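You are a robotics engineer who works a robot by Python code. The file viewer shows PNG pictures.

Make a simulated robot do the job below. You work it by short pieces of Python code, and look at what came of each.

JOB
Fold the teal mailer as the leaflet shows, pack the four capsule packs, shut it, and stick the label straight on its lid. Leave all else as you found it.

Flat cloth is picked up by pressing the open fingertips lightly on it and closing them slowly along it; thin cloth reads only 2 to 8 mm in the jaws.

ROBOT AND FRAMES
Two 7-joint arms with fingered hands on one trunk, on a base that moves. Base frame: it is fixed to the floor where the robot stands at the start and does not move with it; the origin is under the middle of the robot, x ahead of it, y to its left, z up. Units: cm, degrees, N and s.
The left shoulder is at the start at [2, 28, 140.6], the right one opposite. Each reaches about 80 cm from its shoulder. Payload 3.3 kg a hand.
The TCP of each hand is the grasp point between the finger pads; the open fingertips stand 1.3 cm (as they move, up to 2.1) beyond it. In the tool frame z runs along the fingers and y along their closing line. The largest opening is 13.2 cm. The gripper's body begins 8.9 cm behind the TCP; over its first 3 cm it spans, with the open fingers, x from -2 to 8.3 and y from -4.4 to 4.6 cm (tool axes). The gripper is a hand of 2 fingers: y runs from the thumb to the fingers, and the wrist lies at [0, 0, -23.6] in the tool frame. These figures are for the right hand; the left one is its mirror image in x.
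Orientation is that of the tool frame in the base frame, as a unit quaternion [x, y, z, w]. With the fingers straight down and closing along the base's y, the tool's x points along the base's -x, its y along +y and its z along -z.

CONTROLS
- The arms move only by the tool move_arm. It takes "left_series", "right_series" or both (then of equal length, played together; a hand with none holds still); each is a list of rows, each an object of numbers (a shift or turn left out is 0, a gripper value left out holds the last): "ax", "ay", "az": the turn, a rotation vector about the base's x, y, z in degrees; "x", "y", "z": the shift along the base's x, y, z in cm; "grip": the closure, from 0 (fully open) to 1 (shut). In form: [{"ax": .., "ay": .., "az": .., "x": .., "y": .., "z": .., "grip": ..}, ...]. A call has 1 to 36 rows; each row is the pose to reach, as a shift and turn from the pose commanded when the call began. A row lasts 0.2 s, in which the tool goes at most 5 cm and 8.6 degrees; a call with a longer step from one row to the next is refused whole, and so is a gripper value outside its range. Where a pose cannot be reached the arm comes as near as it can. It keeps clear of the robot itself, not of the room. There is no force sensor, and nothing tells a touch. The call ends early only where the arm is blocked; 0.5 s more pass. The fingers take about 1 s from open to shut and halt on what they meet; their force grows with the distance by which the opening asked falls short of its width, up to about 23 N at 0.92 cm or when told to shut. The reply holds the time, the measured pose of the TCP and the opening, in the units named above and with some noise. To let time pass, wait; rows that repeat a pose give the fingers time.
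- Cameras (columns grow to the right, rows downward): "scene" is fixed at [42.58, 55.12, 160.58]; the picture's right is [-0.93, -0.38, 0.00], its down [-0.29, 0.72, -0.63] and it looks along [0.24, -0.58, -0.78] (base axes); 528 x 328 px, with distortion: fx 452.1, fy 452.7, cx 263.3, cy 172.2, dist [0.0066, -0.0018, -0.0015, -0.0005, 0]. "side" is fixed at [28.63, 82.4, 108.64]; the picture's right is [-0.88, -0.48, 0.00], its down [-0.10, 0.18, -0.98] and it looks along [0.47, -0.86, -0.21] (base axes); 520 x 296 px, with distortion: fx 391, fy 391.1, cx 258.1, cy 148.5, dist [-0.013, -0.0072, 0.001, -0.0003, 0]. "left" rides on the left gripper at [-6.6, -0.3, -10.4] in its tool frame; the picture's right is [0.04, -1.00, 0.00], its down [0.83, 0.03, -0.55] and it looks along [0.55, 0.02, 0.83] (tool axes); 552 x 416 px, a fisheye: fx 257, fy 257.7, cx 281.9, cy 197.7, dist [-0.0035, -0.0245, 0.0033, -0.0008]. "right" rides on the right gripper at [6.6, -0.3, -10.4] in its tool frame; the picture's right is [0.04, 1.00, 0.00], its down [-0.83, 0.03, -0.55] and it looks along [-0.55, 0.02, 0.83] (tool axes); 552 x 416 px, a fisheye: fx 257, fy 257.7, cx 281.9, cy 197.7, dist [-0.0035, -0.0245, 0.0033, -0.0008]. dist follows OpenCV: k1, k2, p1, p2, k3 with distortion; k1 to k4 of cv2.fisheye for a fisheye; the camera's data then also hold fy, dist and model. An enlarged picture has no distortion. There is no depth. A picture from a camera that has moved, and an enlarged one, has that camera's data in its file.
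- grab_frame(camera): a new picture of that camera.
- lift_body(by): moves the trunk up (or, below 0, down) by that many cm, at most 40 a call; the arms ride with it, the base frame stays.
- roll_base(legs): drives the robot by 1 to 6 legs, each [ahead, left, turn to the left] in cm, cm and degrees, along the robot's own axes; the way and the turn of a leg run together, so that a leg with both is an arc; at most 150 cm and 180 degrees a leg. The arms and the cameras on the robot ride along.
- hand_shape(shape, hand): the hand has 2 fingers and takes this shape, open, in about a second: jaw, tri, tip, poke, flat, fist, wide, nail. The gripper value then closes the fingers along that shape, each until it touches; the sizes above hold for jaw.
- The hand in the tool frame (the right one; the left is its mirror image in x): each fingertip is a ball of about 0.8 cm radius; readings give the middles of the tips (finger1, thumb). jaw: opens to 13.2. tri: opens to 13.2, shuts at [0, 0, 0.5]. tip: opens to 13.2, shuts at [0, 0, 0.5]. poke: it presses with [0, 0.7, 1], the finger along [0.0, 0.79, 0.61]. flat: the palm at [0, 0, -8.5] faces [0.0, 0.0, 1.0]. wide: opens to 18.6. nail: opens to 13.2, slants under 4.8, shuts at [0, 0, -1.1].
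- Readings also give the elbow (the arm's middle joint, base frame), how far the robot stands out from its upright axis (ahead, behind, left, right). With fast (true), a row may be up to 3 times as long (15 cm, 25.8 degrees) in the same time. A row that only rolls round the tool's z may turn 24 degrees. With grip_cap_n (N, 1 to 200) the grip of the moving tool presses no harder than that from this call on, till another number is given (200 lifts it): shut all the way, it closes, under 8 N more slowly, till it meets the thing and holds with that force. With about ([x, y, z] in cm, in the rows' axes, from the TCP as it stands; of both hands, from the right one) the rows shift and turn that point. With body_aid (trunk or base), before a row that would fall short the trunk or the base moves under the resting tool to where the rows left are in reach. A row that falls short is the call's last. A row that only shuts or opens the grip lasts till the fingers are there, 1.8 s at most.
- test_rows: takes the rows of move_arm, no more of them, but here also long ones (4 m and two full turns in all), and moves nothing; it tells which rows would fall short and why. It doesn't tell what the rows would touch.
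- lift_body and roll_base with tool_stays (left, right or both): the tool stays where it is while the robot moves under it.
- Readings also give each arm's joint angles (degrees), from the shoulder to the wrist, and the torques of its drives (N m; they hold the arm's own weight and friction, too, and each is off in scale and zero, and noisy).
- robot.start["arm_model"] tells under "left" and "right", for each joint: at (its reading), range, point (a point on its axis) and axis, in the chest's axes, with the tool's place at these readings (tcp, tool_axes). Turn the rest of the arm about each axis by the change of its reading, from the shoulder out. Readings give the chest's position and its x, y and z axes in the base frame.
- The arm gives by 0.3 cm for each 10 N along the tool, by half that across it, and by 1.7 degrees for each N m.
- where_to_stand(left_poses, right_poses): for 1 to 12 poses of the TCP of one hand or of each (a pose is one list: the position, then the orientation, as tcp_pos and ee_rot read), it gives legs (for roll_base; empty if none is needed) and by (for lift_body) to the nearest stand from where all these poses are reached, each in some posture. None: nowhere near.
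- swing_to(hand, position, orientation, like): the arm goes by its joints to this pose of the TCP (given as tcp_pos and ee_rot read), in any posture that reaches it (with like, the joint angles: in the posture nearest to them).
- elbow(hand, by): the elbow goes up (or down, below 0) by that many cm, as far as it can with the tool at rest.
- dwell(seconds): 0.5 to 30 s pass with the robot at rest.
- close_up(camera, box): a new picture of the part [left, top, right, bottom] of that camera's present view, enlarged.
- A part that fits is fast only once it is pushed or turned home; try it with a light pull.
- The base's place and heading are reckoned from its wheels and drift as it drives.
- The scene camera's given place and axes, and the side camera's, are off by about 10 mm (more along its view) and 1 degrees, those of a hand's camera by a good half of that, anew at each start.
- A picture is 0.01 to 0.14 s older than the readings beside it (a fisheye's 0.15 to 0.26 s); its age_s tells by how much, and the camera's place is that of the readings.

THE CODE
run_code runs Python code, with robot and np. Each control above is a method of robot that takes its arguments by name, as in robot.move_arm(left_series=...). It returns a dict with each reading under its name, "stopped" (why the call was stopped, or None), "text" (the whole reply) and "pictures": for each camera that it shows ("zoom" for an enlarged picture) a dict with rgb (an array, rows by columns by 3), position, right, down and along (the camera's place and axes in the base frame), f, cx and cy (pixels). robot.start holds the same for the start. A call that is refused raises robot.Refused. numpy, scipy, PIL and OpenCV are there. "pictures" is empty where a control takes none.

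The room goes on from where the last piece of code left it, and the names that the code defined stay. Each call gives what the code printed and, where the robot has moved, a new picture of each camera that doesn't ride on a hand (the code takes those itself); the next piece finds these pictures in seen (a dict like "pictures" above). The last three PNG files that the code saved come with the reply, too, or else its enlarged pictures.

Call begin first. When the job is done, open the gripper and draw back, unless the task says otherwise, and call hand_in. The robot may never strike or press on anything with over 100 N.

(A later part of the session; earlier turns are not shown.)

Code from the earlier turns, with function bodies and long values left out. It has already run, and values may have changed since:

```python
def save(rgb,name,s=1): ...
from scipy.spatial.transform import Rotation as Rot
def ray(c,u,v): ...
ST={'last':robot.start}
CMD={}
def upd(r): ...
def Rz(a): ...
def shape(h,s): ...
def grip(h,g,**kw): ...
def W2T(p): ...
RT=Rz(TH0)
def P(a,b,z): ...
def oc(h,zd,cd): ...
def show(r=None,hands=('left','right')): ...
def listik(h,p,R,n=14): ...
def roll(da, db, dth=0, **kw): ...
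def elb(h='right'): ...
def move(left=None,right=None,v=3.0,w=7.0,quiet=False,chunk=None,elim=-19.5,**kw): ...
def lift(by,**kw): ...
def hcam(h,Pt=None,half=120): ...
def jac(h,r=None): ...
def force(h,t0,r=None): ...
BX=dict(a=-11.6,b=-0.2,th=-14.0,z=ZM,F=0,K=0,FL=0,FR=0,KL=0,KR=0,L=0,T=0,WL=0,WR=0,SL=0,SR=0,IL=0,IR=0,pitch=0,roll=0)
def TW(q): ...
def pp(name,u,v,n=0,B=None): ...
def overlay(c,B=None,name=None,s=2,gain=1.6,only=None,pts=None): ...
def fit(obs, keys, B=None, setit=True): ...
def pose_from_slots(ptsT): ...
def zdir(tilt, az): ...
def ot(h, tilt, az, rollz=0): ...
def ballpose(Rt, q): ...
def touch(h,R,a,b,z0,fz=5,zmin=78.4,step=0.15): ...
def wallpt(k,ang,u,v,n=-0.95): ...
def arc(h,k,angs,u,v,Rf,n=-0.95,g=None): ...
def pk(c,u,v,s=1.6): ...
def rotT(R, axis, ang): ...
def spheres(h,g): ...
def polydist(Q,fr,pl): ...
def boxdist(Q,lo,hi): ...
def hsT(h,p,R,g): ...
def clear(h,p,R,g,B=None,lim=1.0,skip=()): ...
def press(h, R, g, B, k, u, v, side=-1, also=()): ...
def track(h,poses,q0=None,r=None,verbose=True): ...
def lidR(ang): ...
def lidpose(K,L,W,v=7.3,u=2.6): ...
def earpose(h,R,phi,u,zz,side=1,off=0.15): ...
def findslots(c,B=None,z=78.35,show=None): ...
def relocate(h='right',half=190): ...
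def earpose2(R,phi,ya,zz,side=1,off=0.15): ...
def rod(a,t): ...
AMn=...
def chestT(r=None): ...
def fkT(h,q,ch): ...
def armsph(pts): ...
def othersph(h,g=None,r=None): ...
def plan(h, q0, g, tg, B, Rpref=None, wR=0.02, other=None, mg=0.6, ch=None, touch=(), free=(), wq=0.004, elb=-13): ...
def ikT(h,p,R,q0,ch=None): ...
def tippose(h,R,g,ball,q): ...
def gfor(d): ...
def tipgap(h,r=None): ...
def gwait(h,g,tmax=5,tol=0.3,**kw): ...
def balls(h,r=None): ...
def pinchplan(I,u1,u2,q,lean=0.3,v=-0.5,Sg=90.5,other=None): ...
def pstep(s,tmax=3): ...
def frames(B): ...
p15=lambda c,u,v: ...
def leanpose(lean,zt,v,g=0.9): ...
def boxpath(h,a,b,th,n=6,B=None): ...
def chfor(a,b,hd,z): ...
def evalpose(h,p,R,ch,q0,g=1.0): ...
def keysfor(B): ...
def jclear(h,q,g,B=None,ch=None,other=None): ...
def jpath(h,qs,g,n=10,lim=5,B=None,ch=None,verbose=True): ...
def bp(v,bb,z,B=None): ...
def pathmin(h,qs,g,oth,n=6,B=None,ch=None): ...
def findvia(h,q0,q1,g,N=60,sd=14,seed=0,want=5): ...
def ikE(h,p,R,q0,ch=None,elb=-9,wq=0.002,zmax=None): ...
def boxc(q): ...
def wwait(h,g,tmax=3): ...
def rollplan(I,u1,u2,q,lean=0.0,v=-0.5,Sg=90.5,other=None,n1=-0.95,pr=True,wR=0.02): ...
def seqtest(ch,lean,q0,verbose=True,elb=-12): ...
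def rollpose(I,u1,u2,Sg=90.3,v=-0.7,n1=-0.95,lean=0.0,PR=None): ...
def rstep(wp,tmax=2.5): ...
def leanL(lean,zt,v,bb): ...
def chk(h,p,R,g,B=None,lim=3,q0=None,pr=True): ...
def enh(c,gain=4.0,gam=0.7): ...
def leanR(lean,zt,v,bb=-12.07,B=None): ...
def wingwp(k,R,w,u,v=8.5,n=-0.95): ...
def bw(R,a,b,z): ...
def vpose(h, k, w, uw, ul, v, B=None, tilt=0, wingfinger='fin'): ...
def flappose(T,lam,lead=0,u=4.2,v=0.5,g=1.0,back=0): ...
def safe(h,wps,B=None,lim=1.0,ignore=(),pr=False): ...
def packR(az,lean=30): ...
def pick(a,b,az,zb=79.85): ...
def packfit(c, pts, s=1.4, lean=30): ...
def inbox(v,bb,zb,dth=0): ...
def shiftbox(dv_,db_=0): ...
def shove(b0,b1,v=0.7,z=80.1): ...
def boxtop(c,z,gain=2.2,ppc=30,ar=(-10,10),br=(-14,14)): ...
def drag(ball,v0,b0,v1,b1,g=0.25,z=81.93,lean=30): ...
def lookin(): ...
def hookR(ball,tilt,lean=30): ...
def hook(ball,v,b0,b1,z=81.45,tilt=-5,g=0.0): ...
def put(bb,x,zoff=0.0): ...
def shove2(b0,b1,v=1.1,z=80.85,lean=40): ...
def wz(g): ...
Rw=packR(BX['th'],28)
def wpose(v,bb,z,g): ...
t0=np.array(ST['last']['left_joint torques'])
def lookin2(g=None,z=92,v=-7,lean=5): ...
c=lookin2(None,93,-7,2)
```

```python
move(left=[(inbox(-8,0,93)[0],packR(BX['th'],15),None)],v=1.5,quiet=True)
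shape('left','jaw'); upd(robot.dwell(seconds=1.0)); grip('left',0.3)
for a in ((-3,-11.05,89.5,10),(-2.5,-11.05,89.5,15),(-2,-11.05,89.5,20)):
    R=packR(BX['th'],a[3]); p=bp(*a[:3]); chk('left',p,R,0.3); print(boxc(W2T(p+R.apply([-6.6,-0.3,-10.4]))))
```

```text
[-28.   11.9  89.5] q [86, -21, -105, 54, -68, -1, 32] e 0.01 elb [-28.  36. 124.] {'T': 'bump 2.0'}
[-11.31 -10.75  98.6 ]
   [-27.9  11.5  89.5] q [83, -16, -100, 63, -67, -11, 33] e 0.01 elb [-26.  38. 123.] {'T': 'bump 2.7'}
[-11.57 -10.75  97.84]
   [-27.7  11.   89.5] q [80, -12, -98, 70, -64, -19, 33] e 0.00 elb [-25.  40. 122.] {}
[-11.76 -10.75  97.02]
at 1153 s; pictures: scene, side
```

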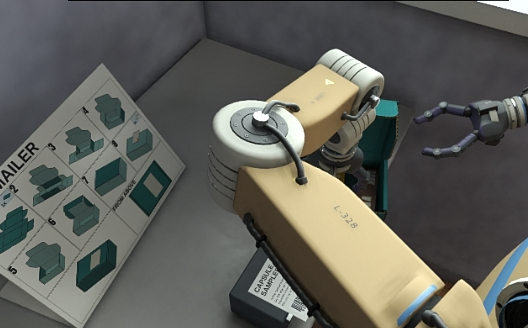

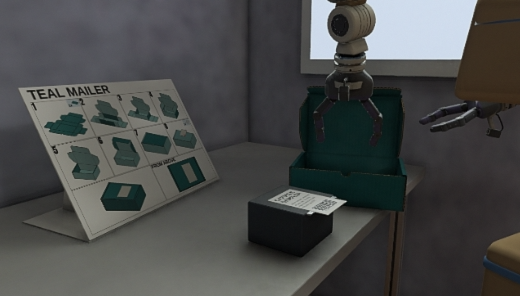

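```python
R=packR(BX['th'],18); wps=[(bp(-5,-8,91),R,0.3),(bp(-2.3,-11.5,89.5),R,0.3)]
safe('left',wps,lim=0.8); move(left=wps,v=1.5)
c=hcam('left'); overlay(c,name='b.png',s=1.4,gain=2.2); print(boxc(W2T(c['position'])))
z=hcam('left',bp(-0.5,-11.3,81.1),45); save(np.clip(z['rgb']*2.5,0,255),'c.png',1.5)
```

```text
safe? left e 0.00 q [80, -14, -97, 67, -67, -18, 33] {'T': (3.3, 'bump')}
left T [-28.23  11.26  89.55] err [0.   0.14 0.05] rerr 0.2 z [ 0.1  -0.29 -0.95] open 9.27 elb [-25.  39. 124.] q [85, -14, -104, 71, -63, -13, 39]
[-11.73 -11.34  97.93]
at 1156 s; pictures: scene, side, b.png, c.png
```

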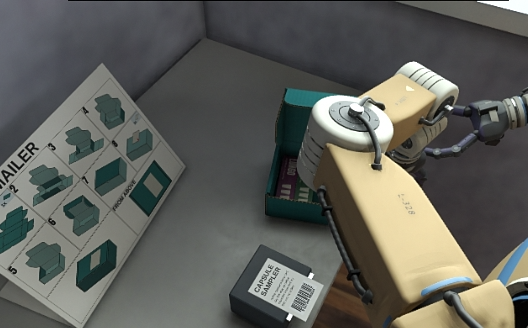

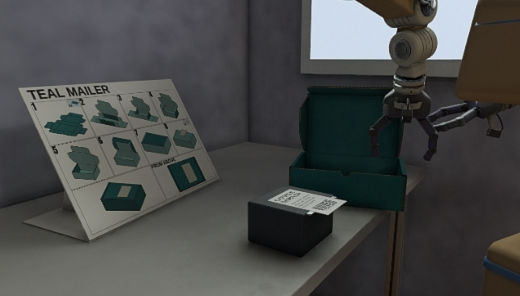

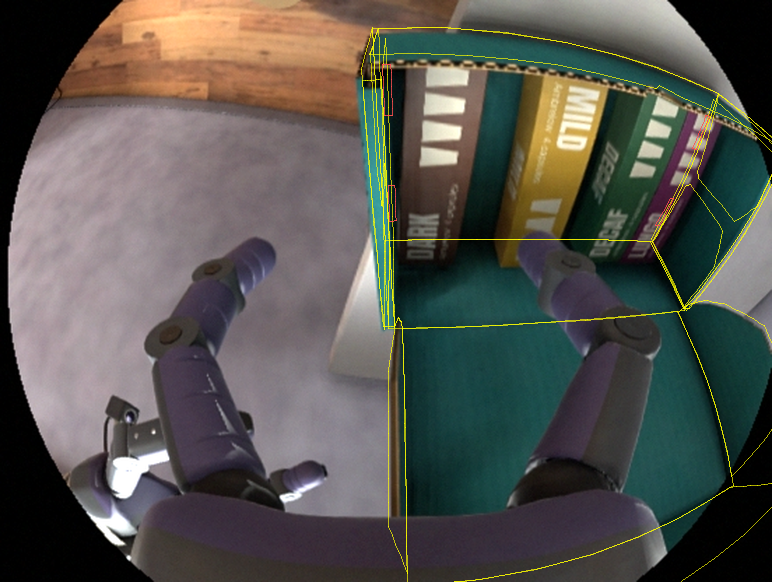

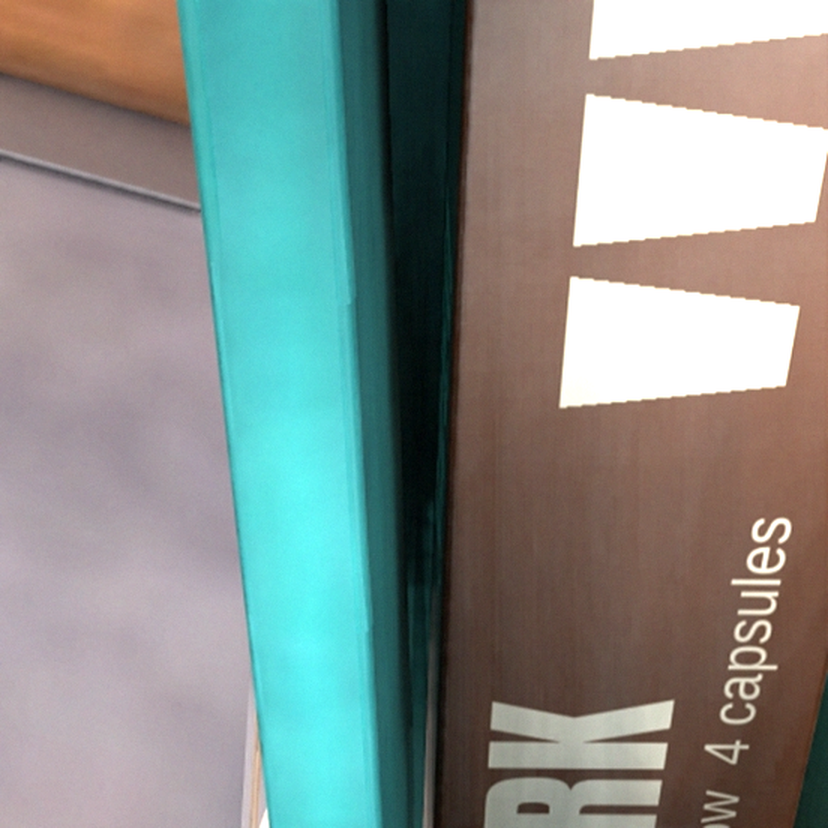

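```python
def bc(c,u,v,s,z=None,vv=None):
    o,d=ray(*pk(c,u,v,s)); o=boxc(W2T(o)); d=Rz(-BX['th']).apply(RT.inv().apply(d))
    t=(z-o[2])/d[2] if z is not None else (vv-o[0])/d[0]
    return np.round(o+t*d,2)
for nm,(u,v,zz) in {'pack top edge':(470,20,81.1),'p2':(452,414,81.1),'p3':(436,800,81.1),'wall in top':(337,20,86.3),'w2':(357,414,86.3),'w3':(378,800,86.3),'wall floor':(388,20,78.35),'f2':(400,414,78.35),'f3':(411,780,78.35),'wall out':(182,20,86.3),'o2':(225,414,86.3),'o3':(265,800,86.3)}.items(): print(nm,bc(z,u,v,1.5,z=zz))
z2=hcam('left',P(*pp('WR',6.85,7.5)),70); save(np.clip(z2['rgb']*2.5,0,255),'c.png',1.5)
print(boxc(pp('WR',6.85,6.6)),boxc(pp('WR',6.85,12.4)),boxc(pp('WR',0,0.1)))
```

```text
pack top edge [ -4.16 -10.89  81.1 ]
p2 [ -0.64 -11.06  81.1 ]
p3 [  4.17 -11.27  81.1 ]
wall in top [ -6.52 -11.74  86.3 ]
w2 [ -4.09 -11.74  86.3 ]
w3 [ -0.76 -11.72  86.3 ]
wall floor [ -2.94 -11.56  78.35]
f2 [  1.16 -11.56  78.35]
f3 [  6.42 -11.57  78.35]
wall out [ -6.55 -12.58  86.3 ]
o2 [ -4.11 -12.57  86.3 ]
o3 [ -0.79 -12.57  86.3 ]
[  0.84 -11.85  92.26] [  0.52 -11.85  98.05] [  8.01 -11.25  86.15]
at 1157 s; pictures: scene, side, c.png
```

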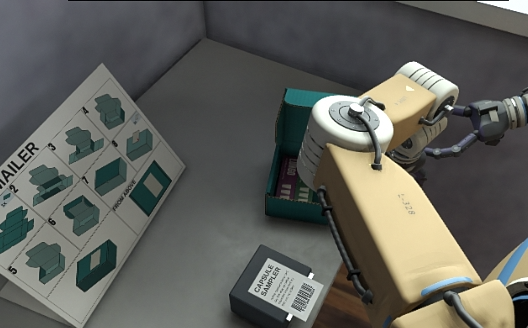

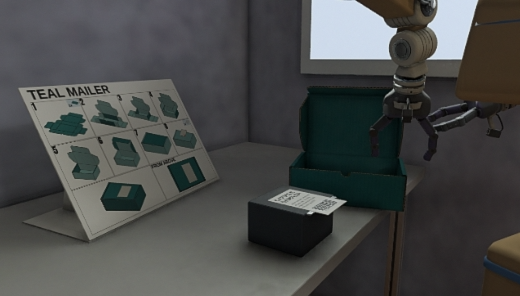

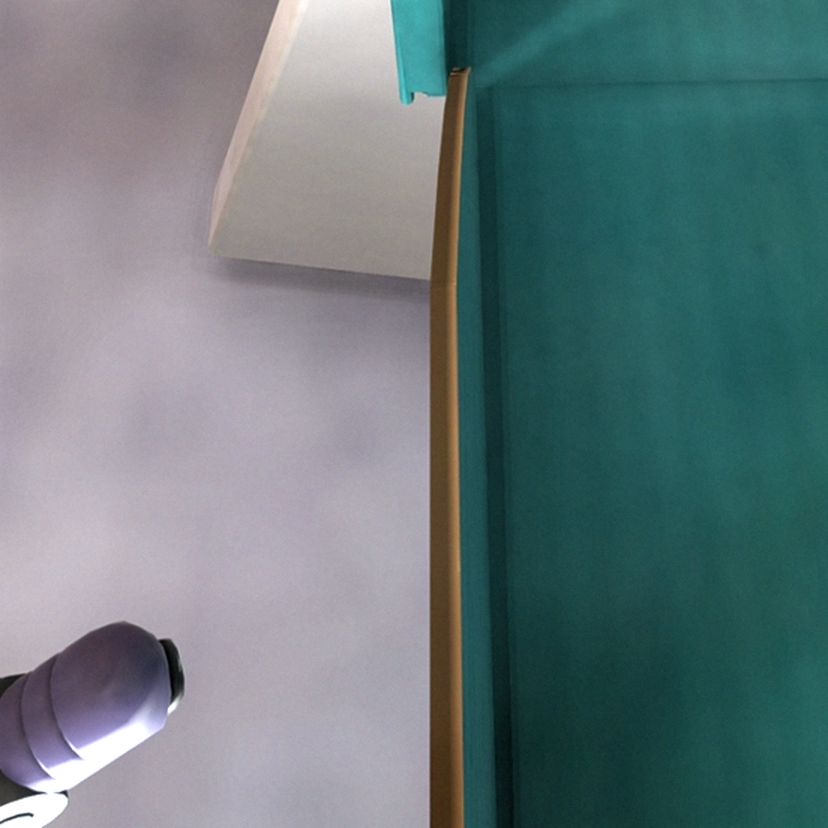

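```python
for nm,(u,v,vv) in {'wing out low':(431,287,0.9),'wing in low':(456,287,0.9),'wing out hi':(430,800,0.6),'wing in hi':(463,800,0.6),'wing root out':(449,72,7.6),'wing root in':(469,70,7.6),'crease':(512,800,7.6),'crease2':(497,110,7.8),'wall in':(444,92,7.8),'wall out':(402,98,7.8)}.items(): print(nm,bc(z2,u,v,1.5,vv=vv))
```

```text
wing out low [  0.9  -11.75  92.69]
wing in low [  0.9  -11.49  92.69]
wing out hi [  0.6  -11.75  97.12]
wing in hi [  0.6  -11.48  97.12]
wing root out [  7.6  -11.65  85.87]
wing root in [  7.6  -11.29  85.84]
crease [  7.6  -10.95  96.67]
crease2 [  7.8  -10.8   86.56]
wall in [  7.8  -11.75  86.17]
wall out [  7.8  -12.51  86.28]
at 1157 s; pictures: none, as the robot has not moved
```

```python
print(AMn['left']['rg'])
move(left=[(bp(-8,-4,92),packR(BX['th'],15),0.6)],v=1.5,quiet=True)
for daz,bb in ((-90,2),(90,-2)):
    R=packR(BX['th']+daz,3); A_=RT.apply(Rz(BX['th']).apply([1,0,0]))
    for tl in (0,15):
        R2=Rot.from_rotvec(np.radians(-tl)*RT.apply(Rz(BX['th']).apply([0,1,0])))*R
        cp=bp(-7.7,bb+np.sign(bb)*6.6,99.5); p=cp-R2.apply([-6.6,-0.3,-10.4]); print(daz,tl); chk('left',p,R2,0.6)
```

```text
[[ -66.  170.]
 [ -23.  147.]
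 [-147.  147.]
 [   2.  144.]
 [ -84.   84.]
 [-115.  115.]
 [-172.  172.]]
-90 0
   [-17.8  20.7  89.5] q [95, -13, -130, 53, -56, 30, -61] e 0.01 elb [-24.  39. 128.] {}
-90 15
   [-16.9  18.2  89.7] q [98, -3, -129, 74, -39, 12, -52] e 0.00 elb [-21.  44. 129.] {'F': 'finT 1.5'}
90 0
   [-20.3  19.2  89.5] q [90, -18, -116, 49, -71, 14, 115] e 0.01 elb [-26.  38. 126.] {'F': 'thuT 2.9', 'T': 'body 2.8'}
90 15
   [-19.5  16.7  89.9] q [83, -3, -98, 69, -68, -13, 116] e 0.00 elb [-22.  43. 123.] {'F': 'thuT 1.6'}
at 1159 s; pictures: scene, side
```

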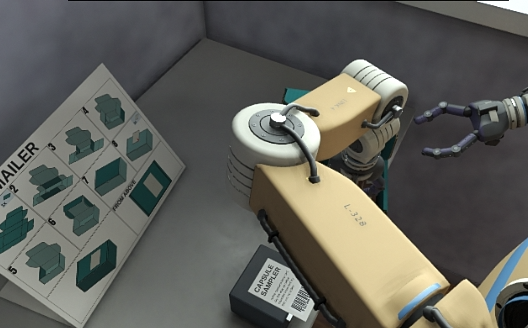

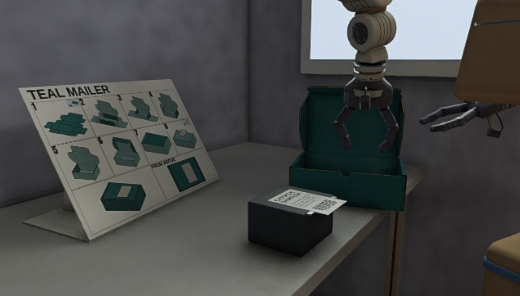

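```python
Bw=RT.apply(Rz(BX['th']).apply([0,1,0])); Aw=RT.apply(Rz(BX['th']).apply([1,0,0]))
R2=Rot.from_rotvec(np.radians(-15)*Bw)*packR(BX['th']-90,0)
p=bp(-7.4,7.0,99.5)-R2.apply([-6.6,-0.3,-10.4])
wps=[(bp(-7,-1,92),Rot.from_rotvec(np.radians(-15)*Bw)*packR(BX['th']-45,0),0.3),(p,R2,0.3)]
safe('left',wps,lim=0.8); move(left=wps,v=1.5)
c=hcam('left'); overlay(c,name='a.png',s=1.4,gain=2.2); print(boxc(W2T(c['position'])))
z=hcam('left',bp(-7.4,5,81.1),85); save(np.clip(z['rgb']*2.5,0,255),'b.png',1.5)
z2=hcam('left',bp(-7.4,-6,81.1),70); save(np.clip(z2['rgb']*2.5,0,255),'c.png',1.5)
```

```text
safe? left e 0.00 q [96, -4, -124, 73, -46, 6, -53] {'F': (1.3, 'finT')}
left T [-17.74  17.42  89.4 ] err [ 0.07 -0.06  0.02] rerr 0.4 z [ 0.09 -0.25 -0.96] open 8.96 elb [-21.  43. 129.] q [96, -3, -124, 75, -46, 5, -52]
[-7.74  6.73 99.88]
at 1163 s; pictures: scene, side, a.png, b.png, c.png
```

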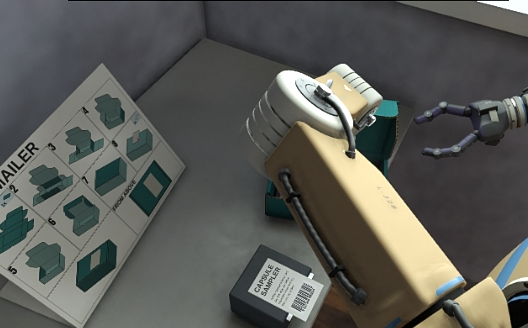

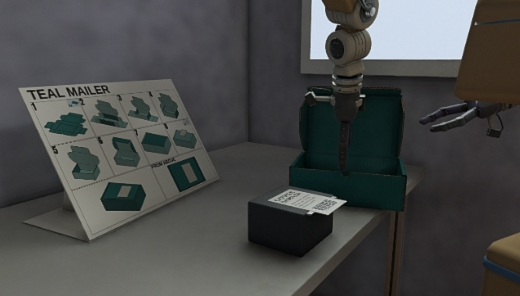

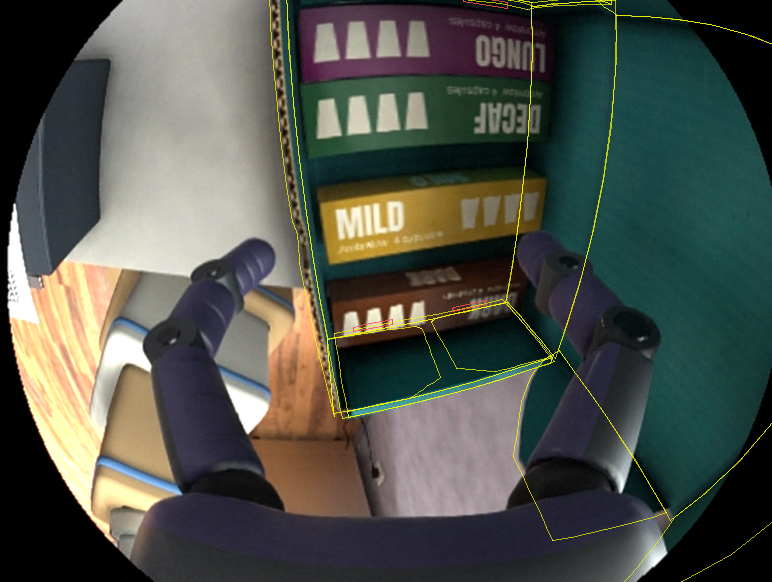

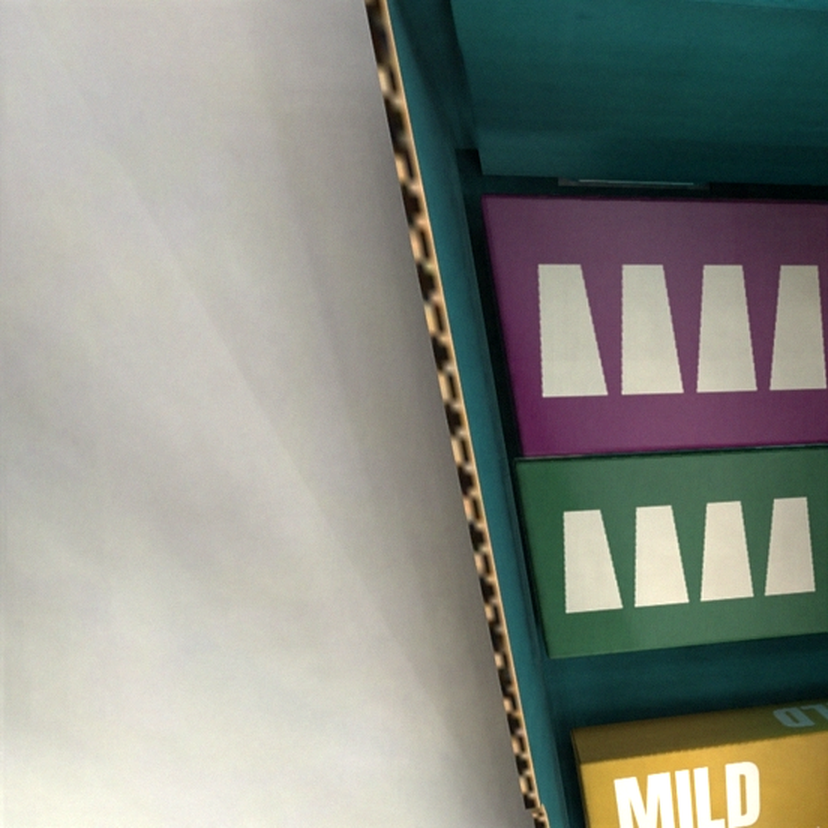

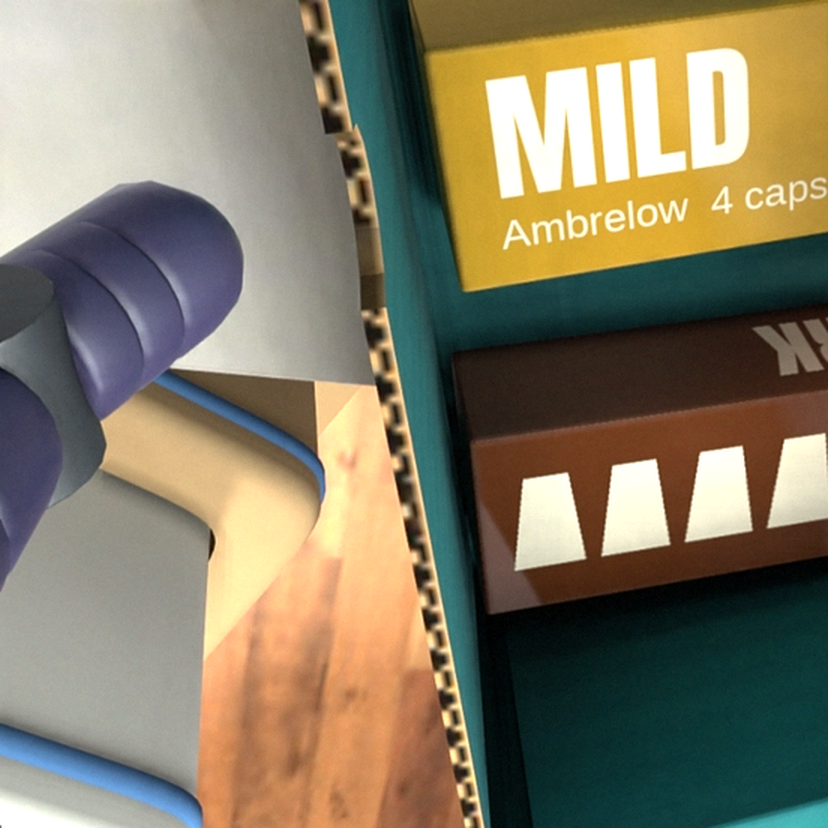

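```python
for nm,(u,v,zz) in {'LUNGO l':(483,198,81.1),'LUNGO r':(524,455,81.1),'DECAF l':(516,460,81.1),'DECAF r':(549,658,81.1),'MILD top l':(578,760,81.1),'MILD bot l':(570,732,78.35),'F floor':(456,152,78.35),'F floor2':(490,360,78.35),'F floor3':(556,735,78.35),'F top in':(403,100,86.3),'F top in2':(465,400,86.3),'F top in3':(523,700,86.3),'F top out':(385,100,86.3),'inner panel front bot':(483,174,78.35)}.items(): print(nm,bc(z,u,v,1.5,z=zz))
for nm,(u,v,zz) in {'MILD l':(425,54,81.1),'MILD r':(463,291,81.1),'DARK bot l':(453,353,78.35),'DARK top l':(472,440,81.1),'DARK top r':(488,614,81.1),'F floor':(392,100,78.35),'F floor2':(440,355,78.35),'F floor3':(476,620,78.35),'F top in':(342,80,86.3),'F top in2':(410,450,86.3),'F top in3':(478,800,86.3)}.items(): print(nm,bc(z2,u,v,1.5,z=zz))
z3=hcam('left',bp(7.4,5,81.1),70); save(np.clip(z3['rgb']*3.5,0,255),'c.png',1.5)
```

```text
LUNGO l [-7.28 10.38 81.1 ]
LUNGO r [-7.25  6.49 81.1 ]
DECAF l [-7.43  6.41 81.1 ]
DECAF r [-7.4   2.45 81.1 ]
MILD top l [-7.08 -0.09 81.1 ]
MILD bot l [-7.09 -0.24 78.35]
F floor [-7.59 11.57 78.35]
F floor2 [-7.6   8.26 78.35]
F floor3 [-7.49 -0.28 78.35]
F top in [-8.17 10.22 86.3 ]
F top in2 [-8.09  7.25 86.3 ]
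F top in3 [-8.04  2.98 86.3 ]
F top out [-8.37 10.21 86.3 ]
inner panel front bot [-7.13 11.27 78.35]
MILD l [-7.03 -0.23 81.1 ]
MILD r [-6.99 -4.12 81.1 ]
DARK bot l [-7.22 -6.98 78.35]
DARK top l [-7.2  -6.99 81.1 ]
DARK top r [ -7.38 -10.93  81.1 ]
F floor [-7.56 -1.95 78.35]
F floor2 [-7.45 -6.98 78.35]
F floor3 [ -7.59 -13.61  78.35]
F top in [-8.09  1.53 86.3 ]
F top in2 [-8.09 -3.18 86.3 ]
F top in3 [-8.04 -9.59 86.3 ]
at 1164 s; pictures: scene, side, c.png
```

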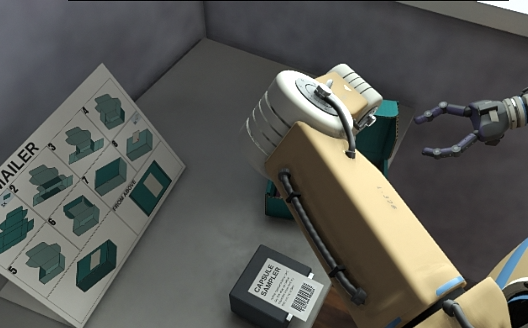

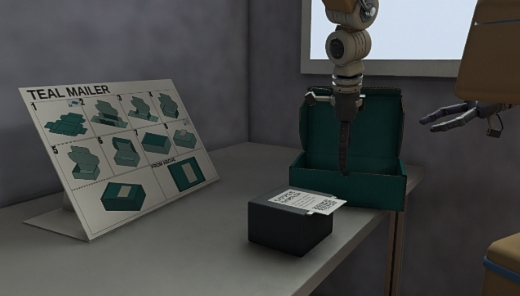

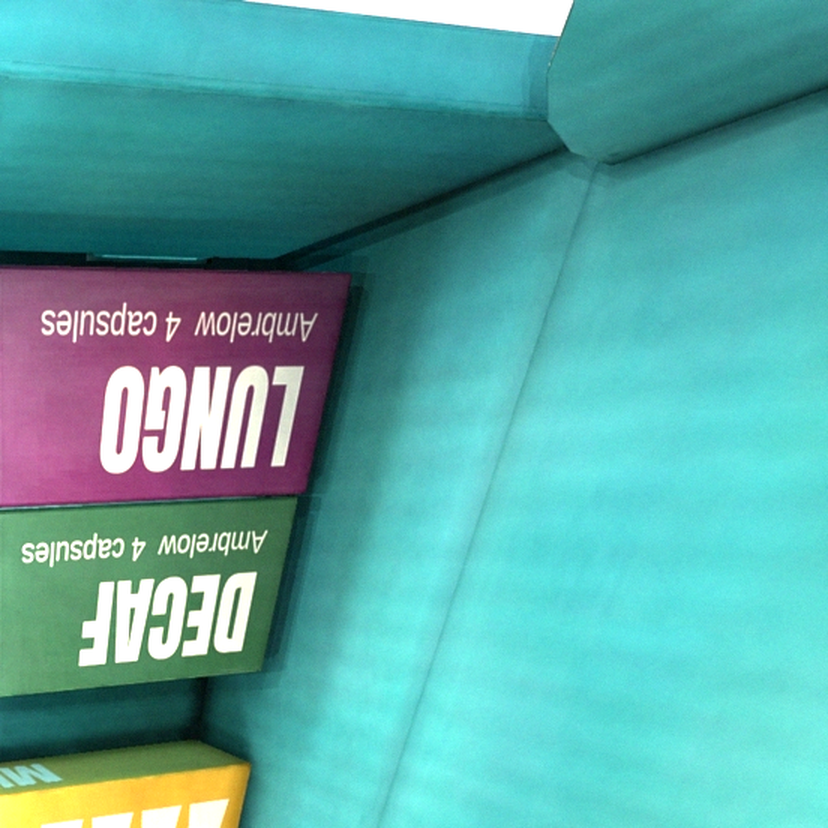

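```python
def nR(tl,ro=0): return Rot.from_rotvec(np.radians(-tl)*Bw)*packR(BX['th']-90,ro)
for tl,ro,v in ((5,0,-2),(10,0,-1.5),(5,10,-2),(0,10,-2.3),(15,0,-1)):
    R=nR(tl,ro); print(tl,ro,v); chk('left',ballpose(R,W2T(bp(v,1.2,80.5))),R,1.0)
```

```text
5 0 -2
   [-16.1  14.9  81. ] q [79, -23, -147, 31, -38, 31, -56] e 1.59 elb [-28.  37. 120.] {'base': 'finT 1.6', 'F': 'fin1 -0.3', 'T': 'wrist 1.4', 'table': 'finT 1.9'}
10 0 -1.5
   [-16.   14.5  81. ] q [79, -23, -147, 30, -36, 29, -55] e 0.48 elb [-28.  37. 119.] {'base': 'finT 1.4', 'F': 'fin1 0.6', 'T': 'wrist 1.3', 'table': 'finT 1.7'}
5 10 -2
   [-16.  15.  81.] q [75, -22, -147, 19, -36, 43, -61] e 1.82 elb [-29.  38. 118.] {'base': 'finT 1.7', 'F': 'fin1 -0.4', 'T': 'wrist 1.6', 'table': 'finT 2.0'}
0 10 -2.3
   [-16.1  15.2  81. ] q [76, -23, -147, 20, -39, 44, -62] e 2.98 elb [-29.  37. 118.] {'base': 'finT 2.0', 'F': 'fin1 -1.1', 'T': 'wrist 1.6', 'table': 'finT 2.3'}
15 0 -1
   [-15.8  14.1  81. ] q [77, -19, -131, 32, -43, 17, -68] e 0.02 elb [-27.  38. 119.] {'base': 'finT 1.2', 'F': 'fin1 1.0', 'T': 'wrist 2.1', 'table': 'finT 1.5'}
at 1164 s; pictures: none, as the robot has not moved
```

```python
Rv2,pv2=R2,p.copy()
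move(left=[(CMD['left'][0]+[0,0,1.5],None,None)],v=1.0,quiet=True)
lift(-4,tool_stays='both'); show()
R=nR(14,0); w=lambda v,bb,zz:(ballpose(R,W2T(bp(v,bb,zz))),R,1.0)
wps=[w(-2.5,1.2,90),w(-0.9,1.2,84),w(-0.9,1.2,80.5),w(-0.9,1.55,80.5),w(0.2,2.05,80.5),w(0.2,1.3,80.5),w(-0.5,1.3,85)]
safe('left',wps,ignore=('base','table'),lim=0.5)
move(left=wps[:1],v=1.2,quiet=True); gwait('left',1.0,tmax=3)
move(left=wps[1:3],v=0.8,quiet=True); print(np.round([boxc(b) for b in balls('left')],2).tolist())
c=hcam('left'); save(np.clip(c['rgb']*2.2,0,255),'a.png',1.4)
```

```text
chest [-59.29  35.31 123.32] None
left T [-17.89  17.53  90.91] err [0. 0. 0.] rerr 0.0 z [ 0.08 -0.25 -0.97] open 8.96 elb [-21.  44. 129.] q [104, -1, -121, 81, -49, 8, -49]
right T [-31.79   1.    95.03] err [0. 0. 0.] rerr 0.0 z [ 0.81  0.43 -0.4 ] open 6.45 elb [-76. -10. 102.] q [3, 44, -6, 120, -50, -6, -44]
safe? left e 0.02 q [89, -14, -118, 44, -55, 13, -69] {'base': (1.2, 'finT'), 'F': (1.2, 'fin1'), 'T': (0.5, 'wrist'), 'WL': (2.5, 'cam'), 'table': (1.5, 'finT')}
   g 1.00 gap 1.25 want 1.55 after 1.5 s [[-0.02, 0.6, 0.65], [-0.01, -0.64, 0.47]]
[[-1.37, 1.16, 80.15], [-0.29, 1.17, 80.54]]
at 1173 s; pictures: scene, side, a.png
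```

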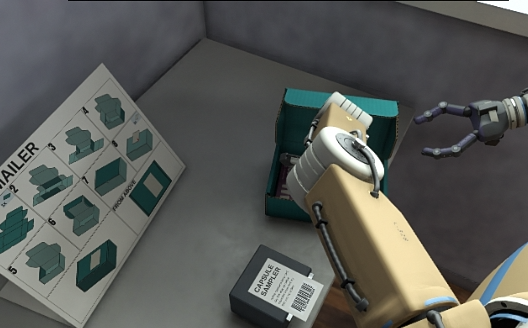

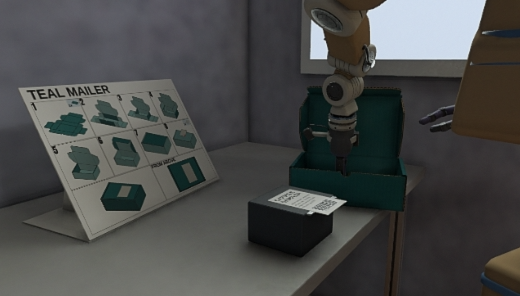

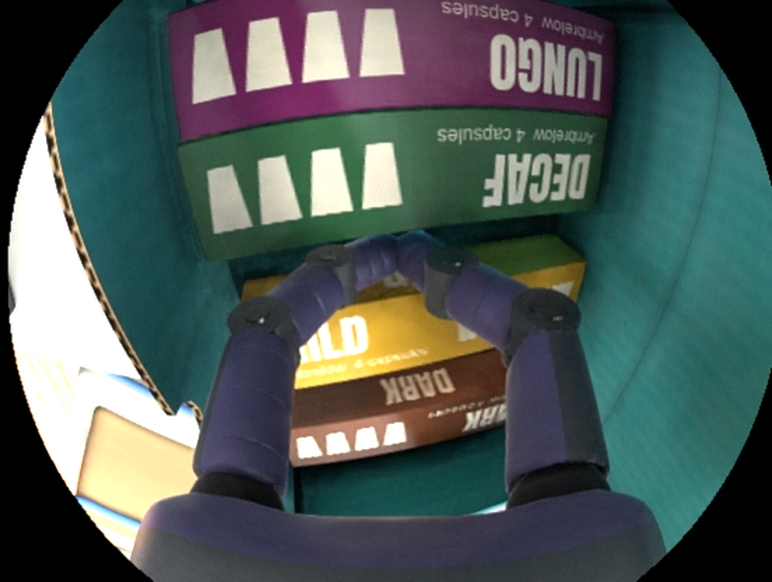

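```python
move(left=[w(-1.1,1.5,80.55)],v=0.3,quiet=True); print(np.round([boxc(b) for b in balls('left')],2).tolist())
move(left=[w(0.1,2.0,80.55)],v=0.15,quiet=True); print(np.round([boxc(b) for b in balls('left')],2).tolist())
c=hcam('left'); save(np.clip(c['rgb']*2.2,0,255),'a.png',1.4)
move(left=[w(0.0,1.3,80.55),w(-1.0,1.3,85),w(-3.5,0.5,90.5)],v=0.8,quiet=True)
def frontlook():
    move(left=[(pv2,Rv2,0.5)],v=1.2,quiet=True); upd(robot.dwell(seconds=1))
    z=hcam('left',bp(-7.4,5,81.1),85); save(np.clip(z['rgb']*2.5,0,255),'b.png',1.5); return z
z=frontlook()
```

```text
[[-1.42, 1.59, 80.31], [-0.35, 1.6, 80.7]]
[[-0.28, 2.15, 80.31], [0.75, 2.17, 80.62]]
at 1186 s; pictures: scene, side, a.png, b.png
```

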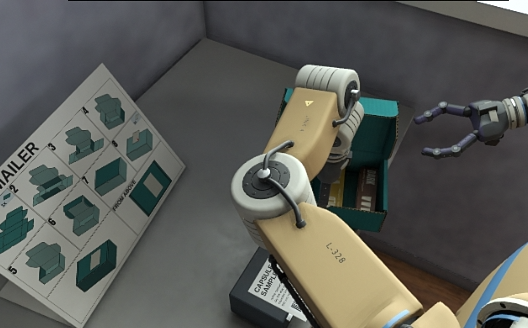

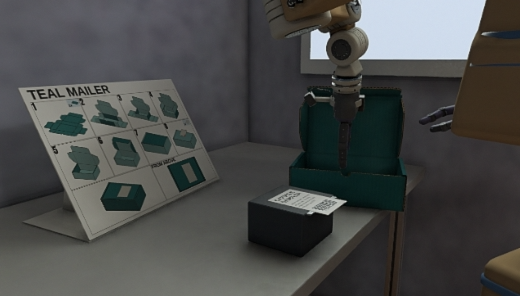

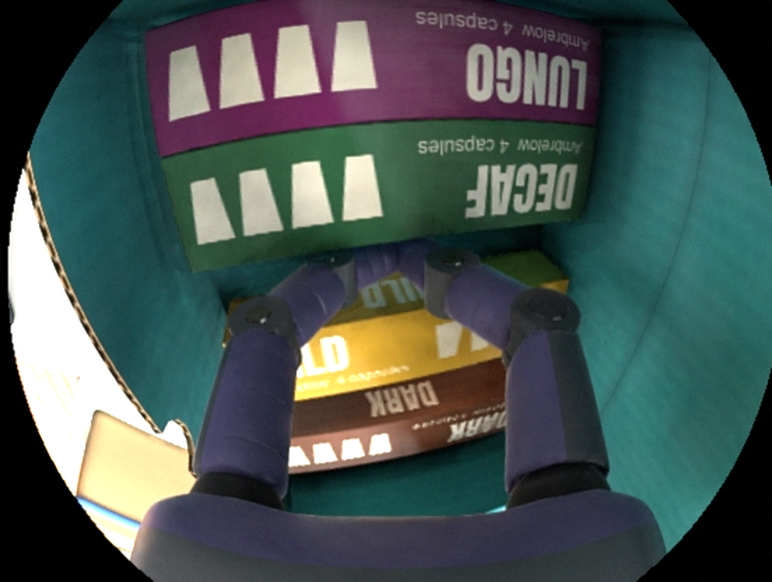

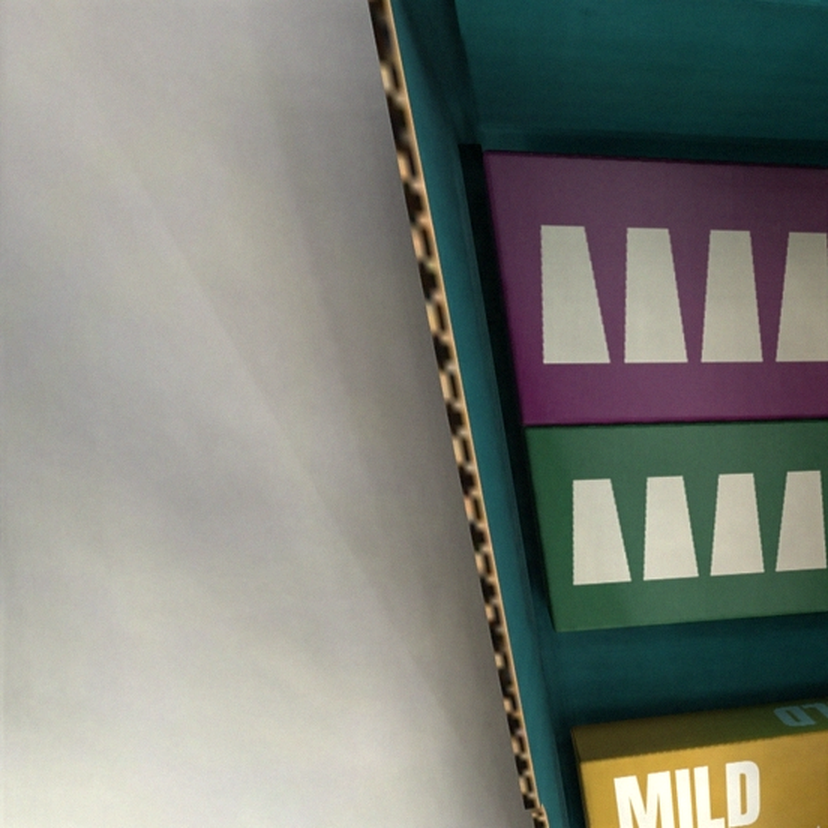

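```python
for nm,(u,v,zz) in {'LUNGO l':(484,151,81.1),'LUNGO r':(525,423,81.1),'DECAF r':(555,631,81.1),'MILD top l':(578,760,81.1),'F floor':(460,146,78.35),'F floor2':(490,340,78.35),'F top in':(409,100,86.3),'F top in2':(467,400,86.3)}.items(): print(nm,bc(z,u,v,1.5,z=zz))
R=packR(BX['th'],18); wps=[(bp(-6,3,91.5),Rot.from_rotvec(np.radians(-16)*Bw)*packR(BX['th']-45,0),0.3),(bp(-2.5,11.1,89.7),R,0.3)]
safe('left',wps,lim=0.8); move(left=wps,v=1.5)
c=hcam('left'); overlay(c,name='a.png',s=1.4,gain=2.2); print(boxc(W2T(c['position'])))
z=hcam('left',bp(-0.5,11.3,81.1),45); save(np.clip(z['rgb']*2.5,0,255),'b.png',1.5)
z2=hcam('left',P(*pp('WL',6.85,7.5)),70); save(np.clip(z2['rgb']*2.5,0,255),'c.png',1.5)
```

```text
LUNGO l [-7.13 10.93 81.1 ]
LUNGO r [-7.12  7.01 81.1 ]
DECAF r [-7.13  3.02 81.1 ]
MILD top l [-7.04 -0.1  81.1 ]
F floor [-7.49 11.58 78.35]
F floor2 [-7.52  8.56 78.35]
F top in [-8.06 10.21 86.3 ]
F top in2 [-8.01  7.26 86.3 ]
safe? left e 0.00 q [88, 1, -98, 43, -65, 4, -1] {'F': (1.6, 'finT'), 'T': (3.3, 'bump'), 'WL': (2.3, 'thu2'), 'SL': (3.4, 'thuT'), 'PL': (3.4, 'thuT')}
left T [-6.83 18.38 89.63] err [ 0.04 -0.13 -0.07] rerr 0.5 z [ 0.09 -0.29 -0.95] open 9.06 elb [-20.  45. 121.] q [86, 1, -90, 41, -68, -2, -6]
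[-11.77  11.32  97.99]
at 1191 s; pictures: scene, side, a.png, b.png, c.png
```

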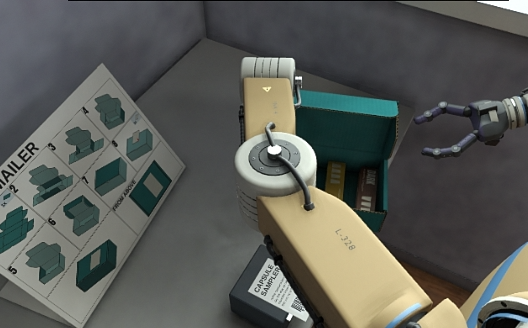

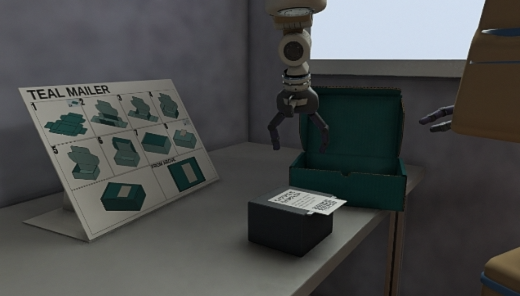

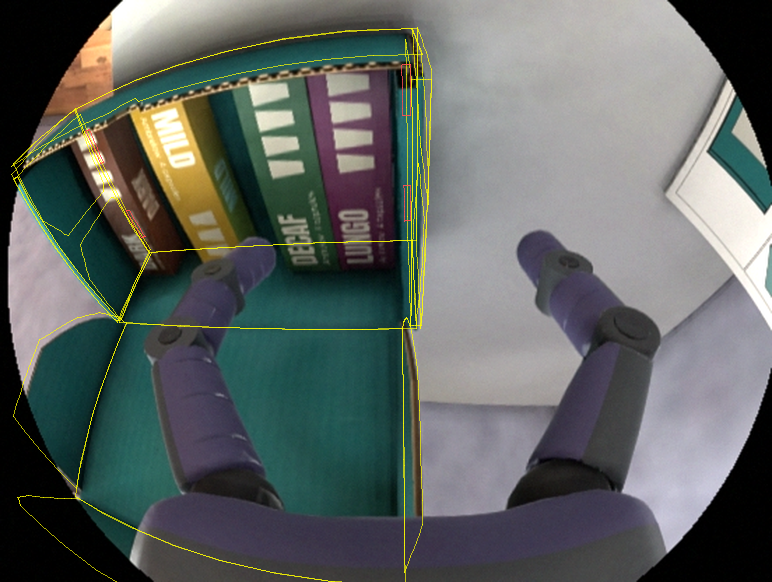

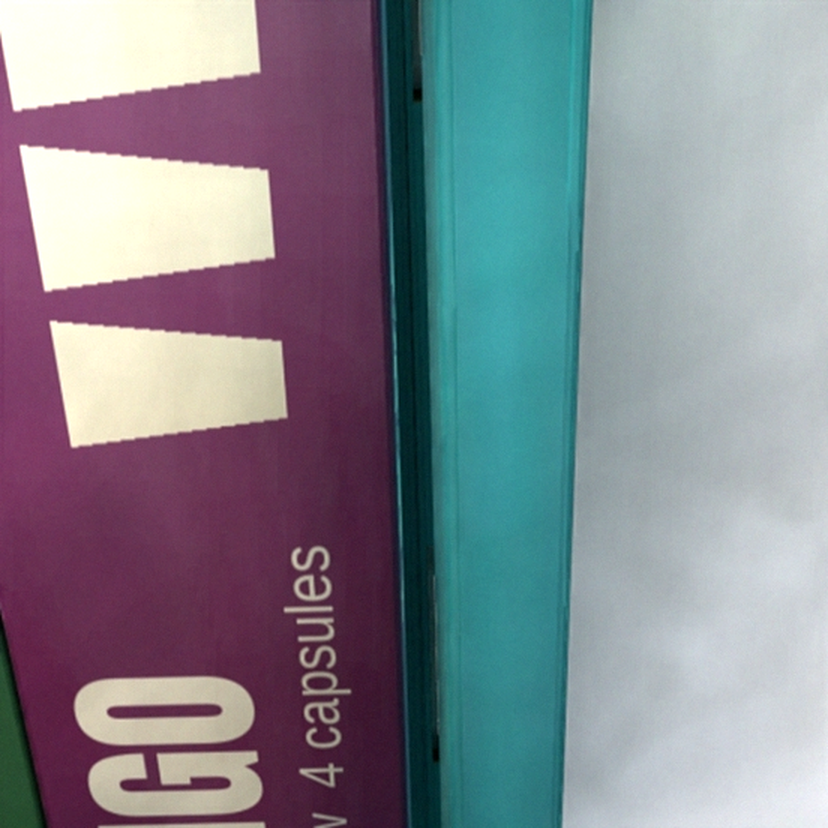

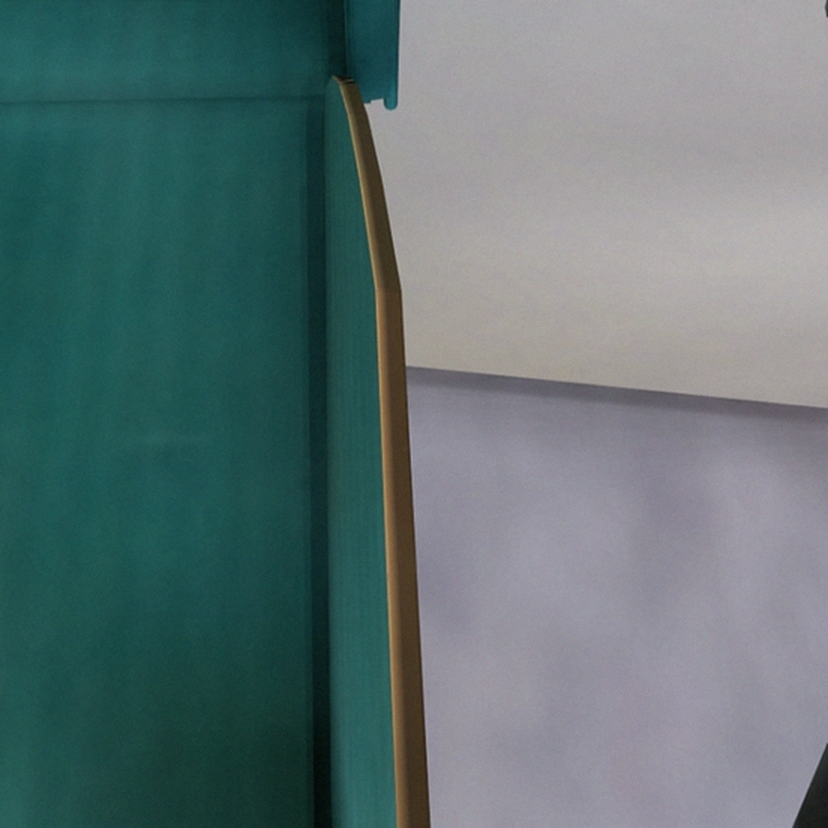

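```python
for nm,(u,v,zz) in {'pack top edge':(376,20,81.1),'p2':(391,414,81.1),'p3':(406,800,81.1),'pack bot':(385,20,78.35),'pb2':(398,414,78.35),'wall in top':(425,20,86.3),'w2':(432,414,86.3),'w3':(441,800,86.3),'wall floor':(421,20,78.35),'f2':(430,414,78.35),'f3':(440,780,78.35),'slot in':(413,90,78.35),'wall out':(591,20,86.3),'o2':(577,414,86.3),'o3':(564,800,86.3)}.items(): print(nm,bc(z,u,v,1.5,z=zz))
for nm,(u,v,vv) in {'wing out low':(401,291,0.9),'wing in low':(376,291,0.9),'wing out hi':(429,800,0.6),'wing in hi':(396,800,0.6),'wing root out':(353,80,7.6),'wing root in':(333,77,7.6),'wall in':(346,60,7.6),'wall out':(398,100,7.8)}.items(): print(nm,bc(z2,u,v,1.5,vv=vv))
```

```text
pack top edge [-4.21 10.93 81.1 ]
p2 [-0.67 10.93 81.1 ]
p3 [ 4.16 10.93 81.1 ]
pack bot [-2.97 10.95 78.35]
pb2 [ 1.14 10.94 78.35]
wall in top [-6.53 11.32 86.3 ]
w2 [-4.08 11.31 86.3 ]
w3 [-0.74 11.31 86.3 ]
wall floor [-2.96 11.28 78.35]
f2 [ 1.15 11.28 78.35]
f3 [ 6.42 11.3  78.35]
slot in [-2.32 11.19 78.35]
wall out [-6.5  12.22 86.3 ]
o2 [-4.05 12.23 86.3 ]
o3 [-0.71 12.24 86.3 ]
wing out low [ 0.9  11.87 92.71]
wing in low [ 0.9  11.61 92.71]
wing out hi [ 0.6  11.89 97.15]
wing in hi [ 0.6  11.62 97.15]
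wing root out [ 7.6  11.47 85.89]
wing root in [ 7.6  11.11 85.82]
wall in [ 7.6  11.35 85.45]
wall out [ 7.8  12.29 86.21]
at 1191 s; pictures: none, as the robot has not moved
```

```python
z3=hcam('left',P(*pp('WL',1.0,0.5)),22); save(np.clip(z3['rgb']*3.0,0,255),'b.png',1.5)
R=packR(BX['th'],18); wps=[(bp(-2.5,11.1,90),R,0.3),(bp(-2.5,9.0,89.7),R,0.3)]
safe('left',wps,lim=0.5); move(left=wps,v=1.0,quiet=True)
z4=hcam('left',P(*pp('WL',1.0,0.5)),22); save(np.clip(z4['rgb']*3.0,0,255),'c.png',1.5)
z5=hcam('left',bp(-0.5,11.3,81.1),45); save(np.clip(z5['rgb']*2.5,0,255),'a.png',1.5)
```

```text
safe? left e 0.00 q [86, 2, -93, 48, -66, -2, 1] {'FL': (3.1, 'thuT'), 'T': (2.8, 'bump'), 'SL': (2.8, 'thuT'), 'PL': (2.8, 'thuT'), 'IL': (3.1, 'thuT')}
at 1193 s; pictures: scene, side, b.png, c.png, a.png
```

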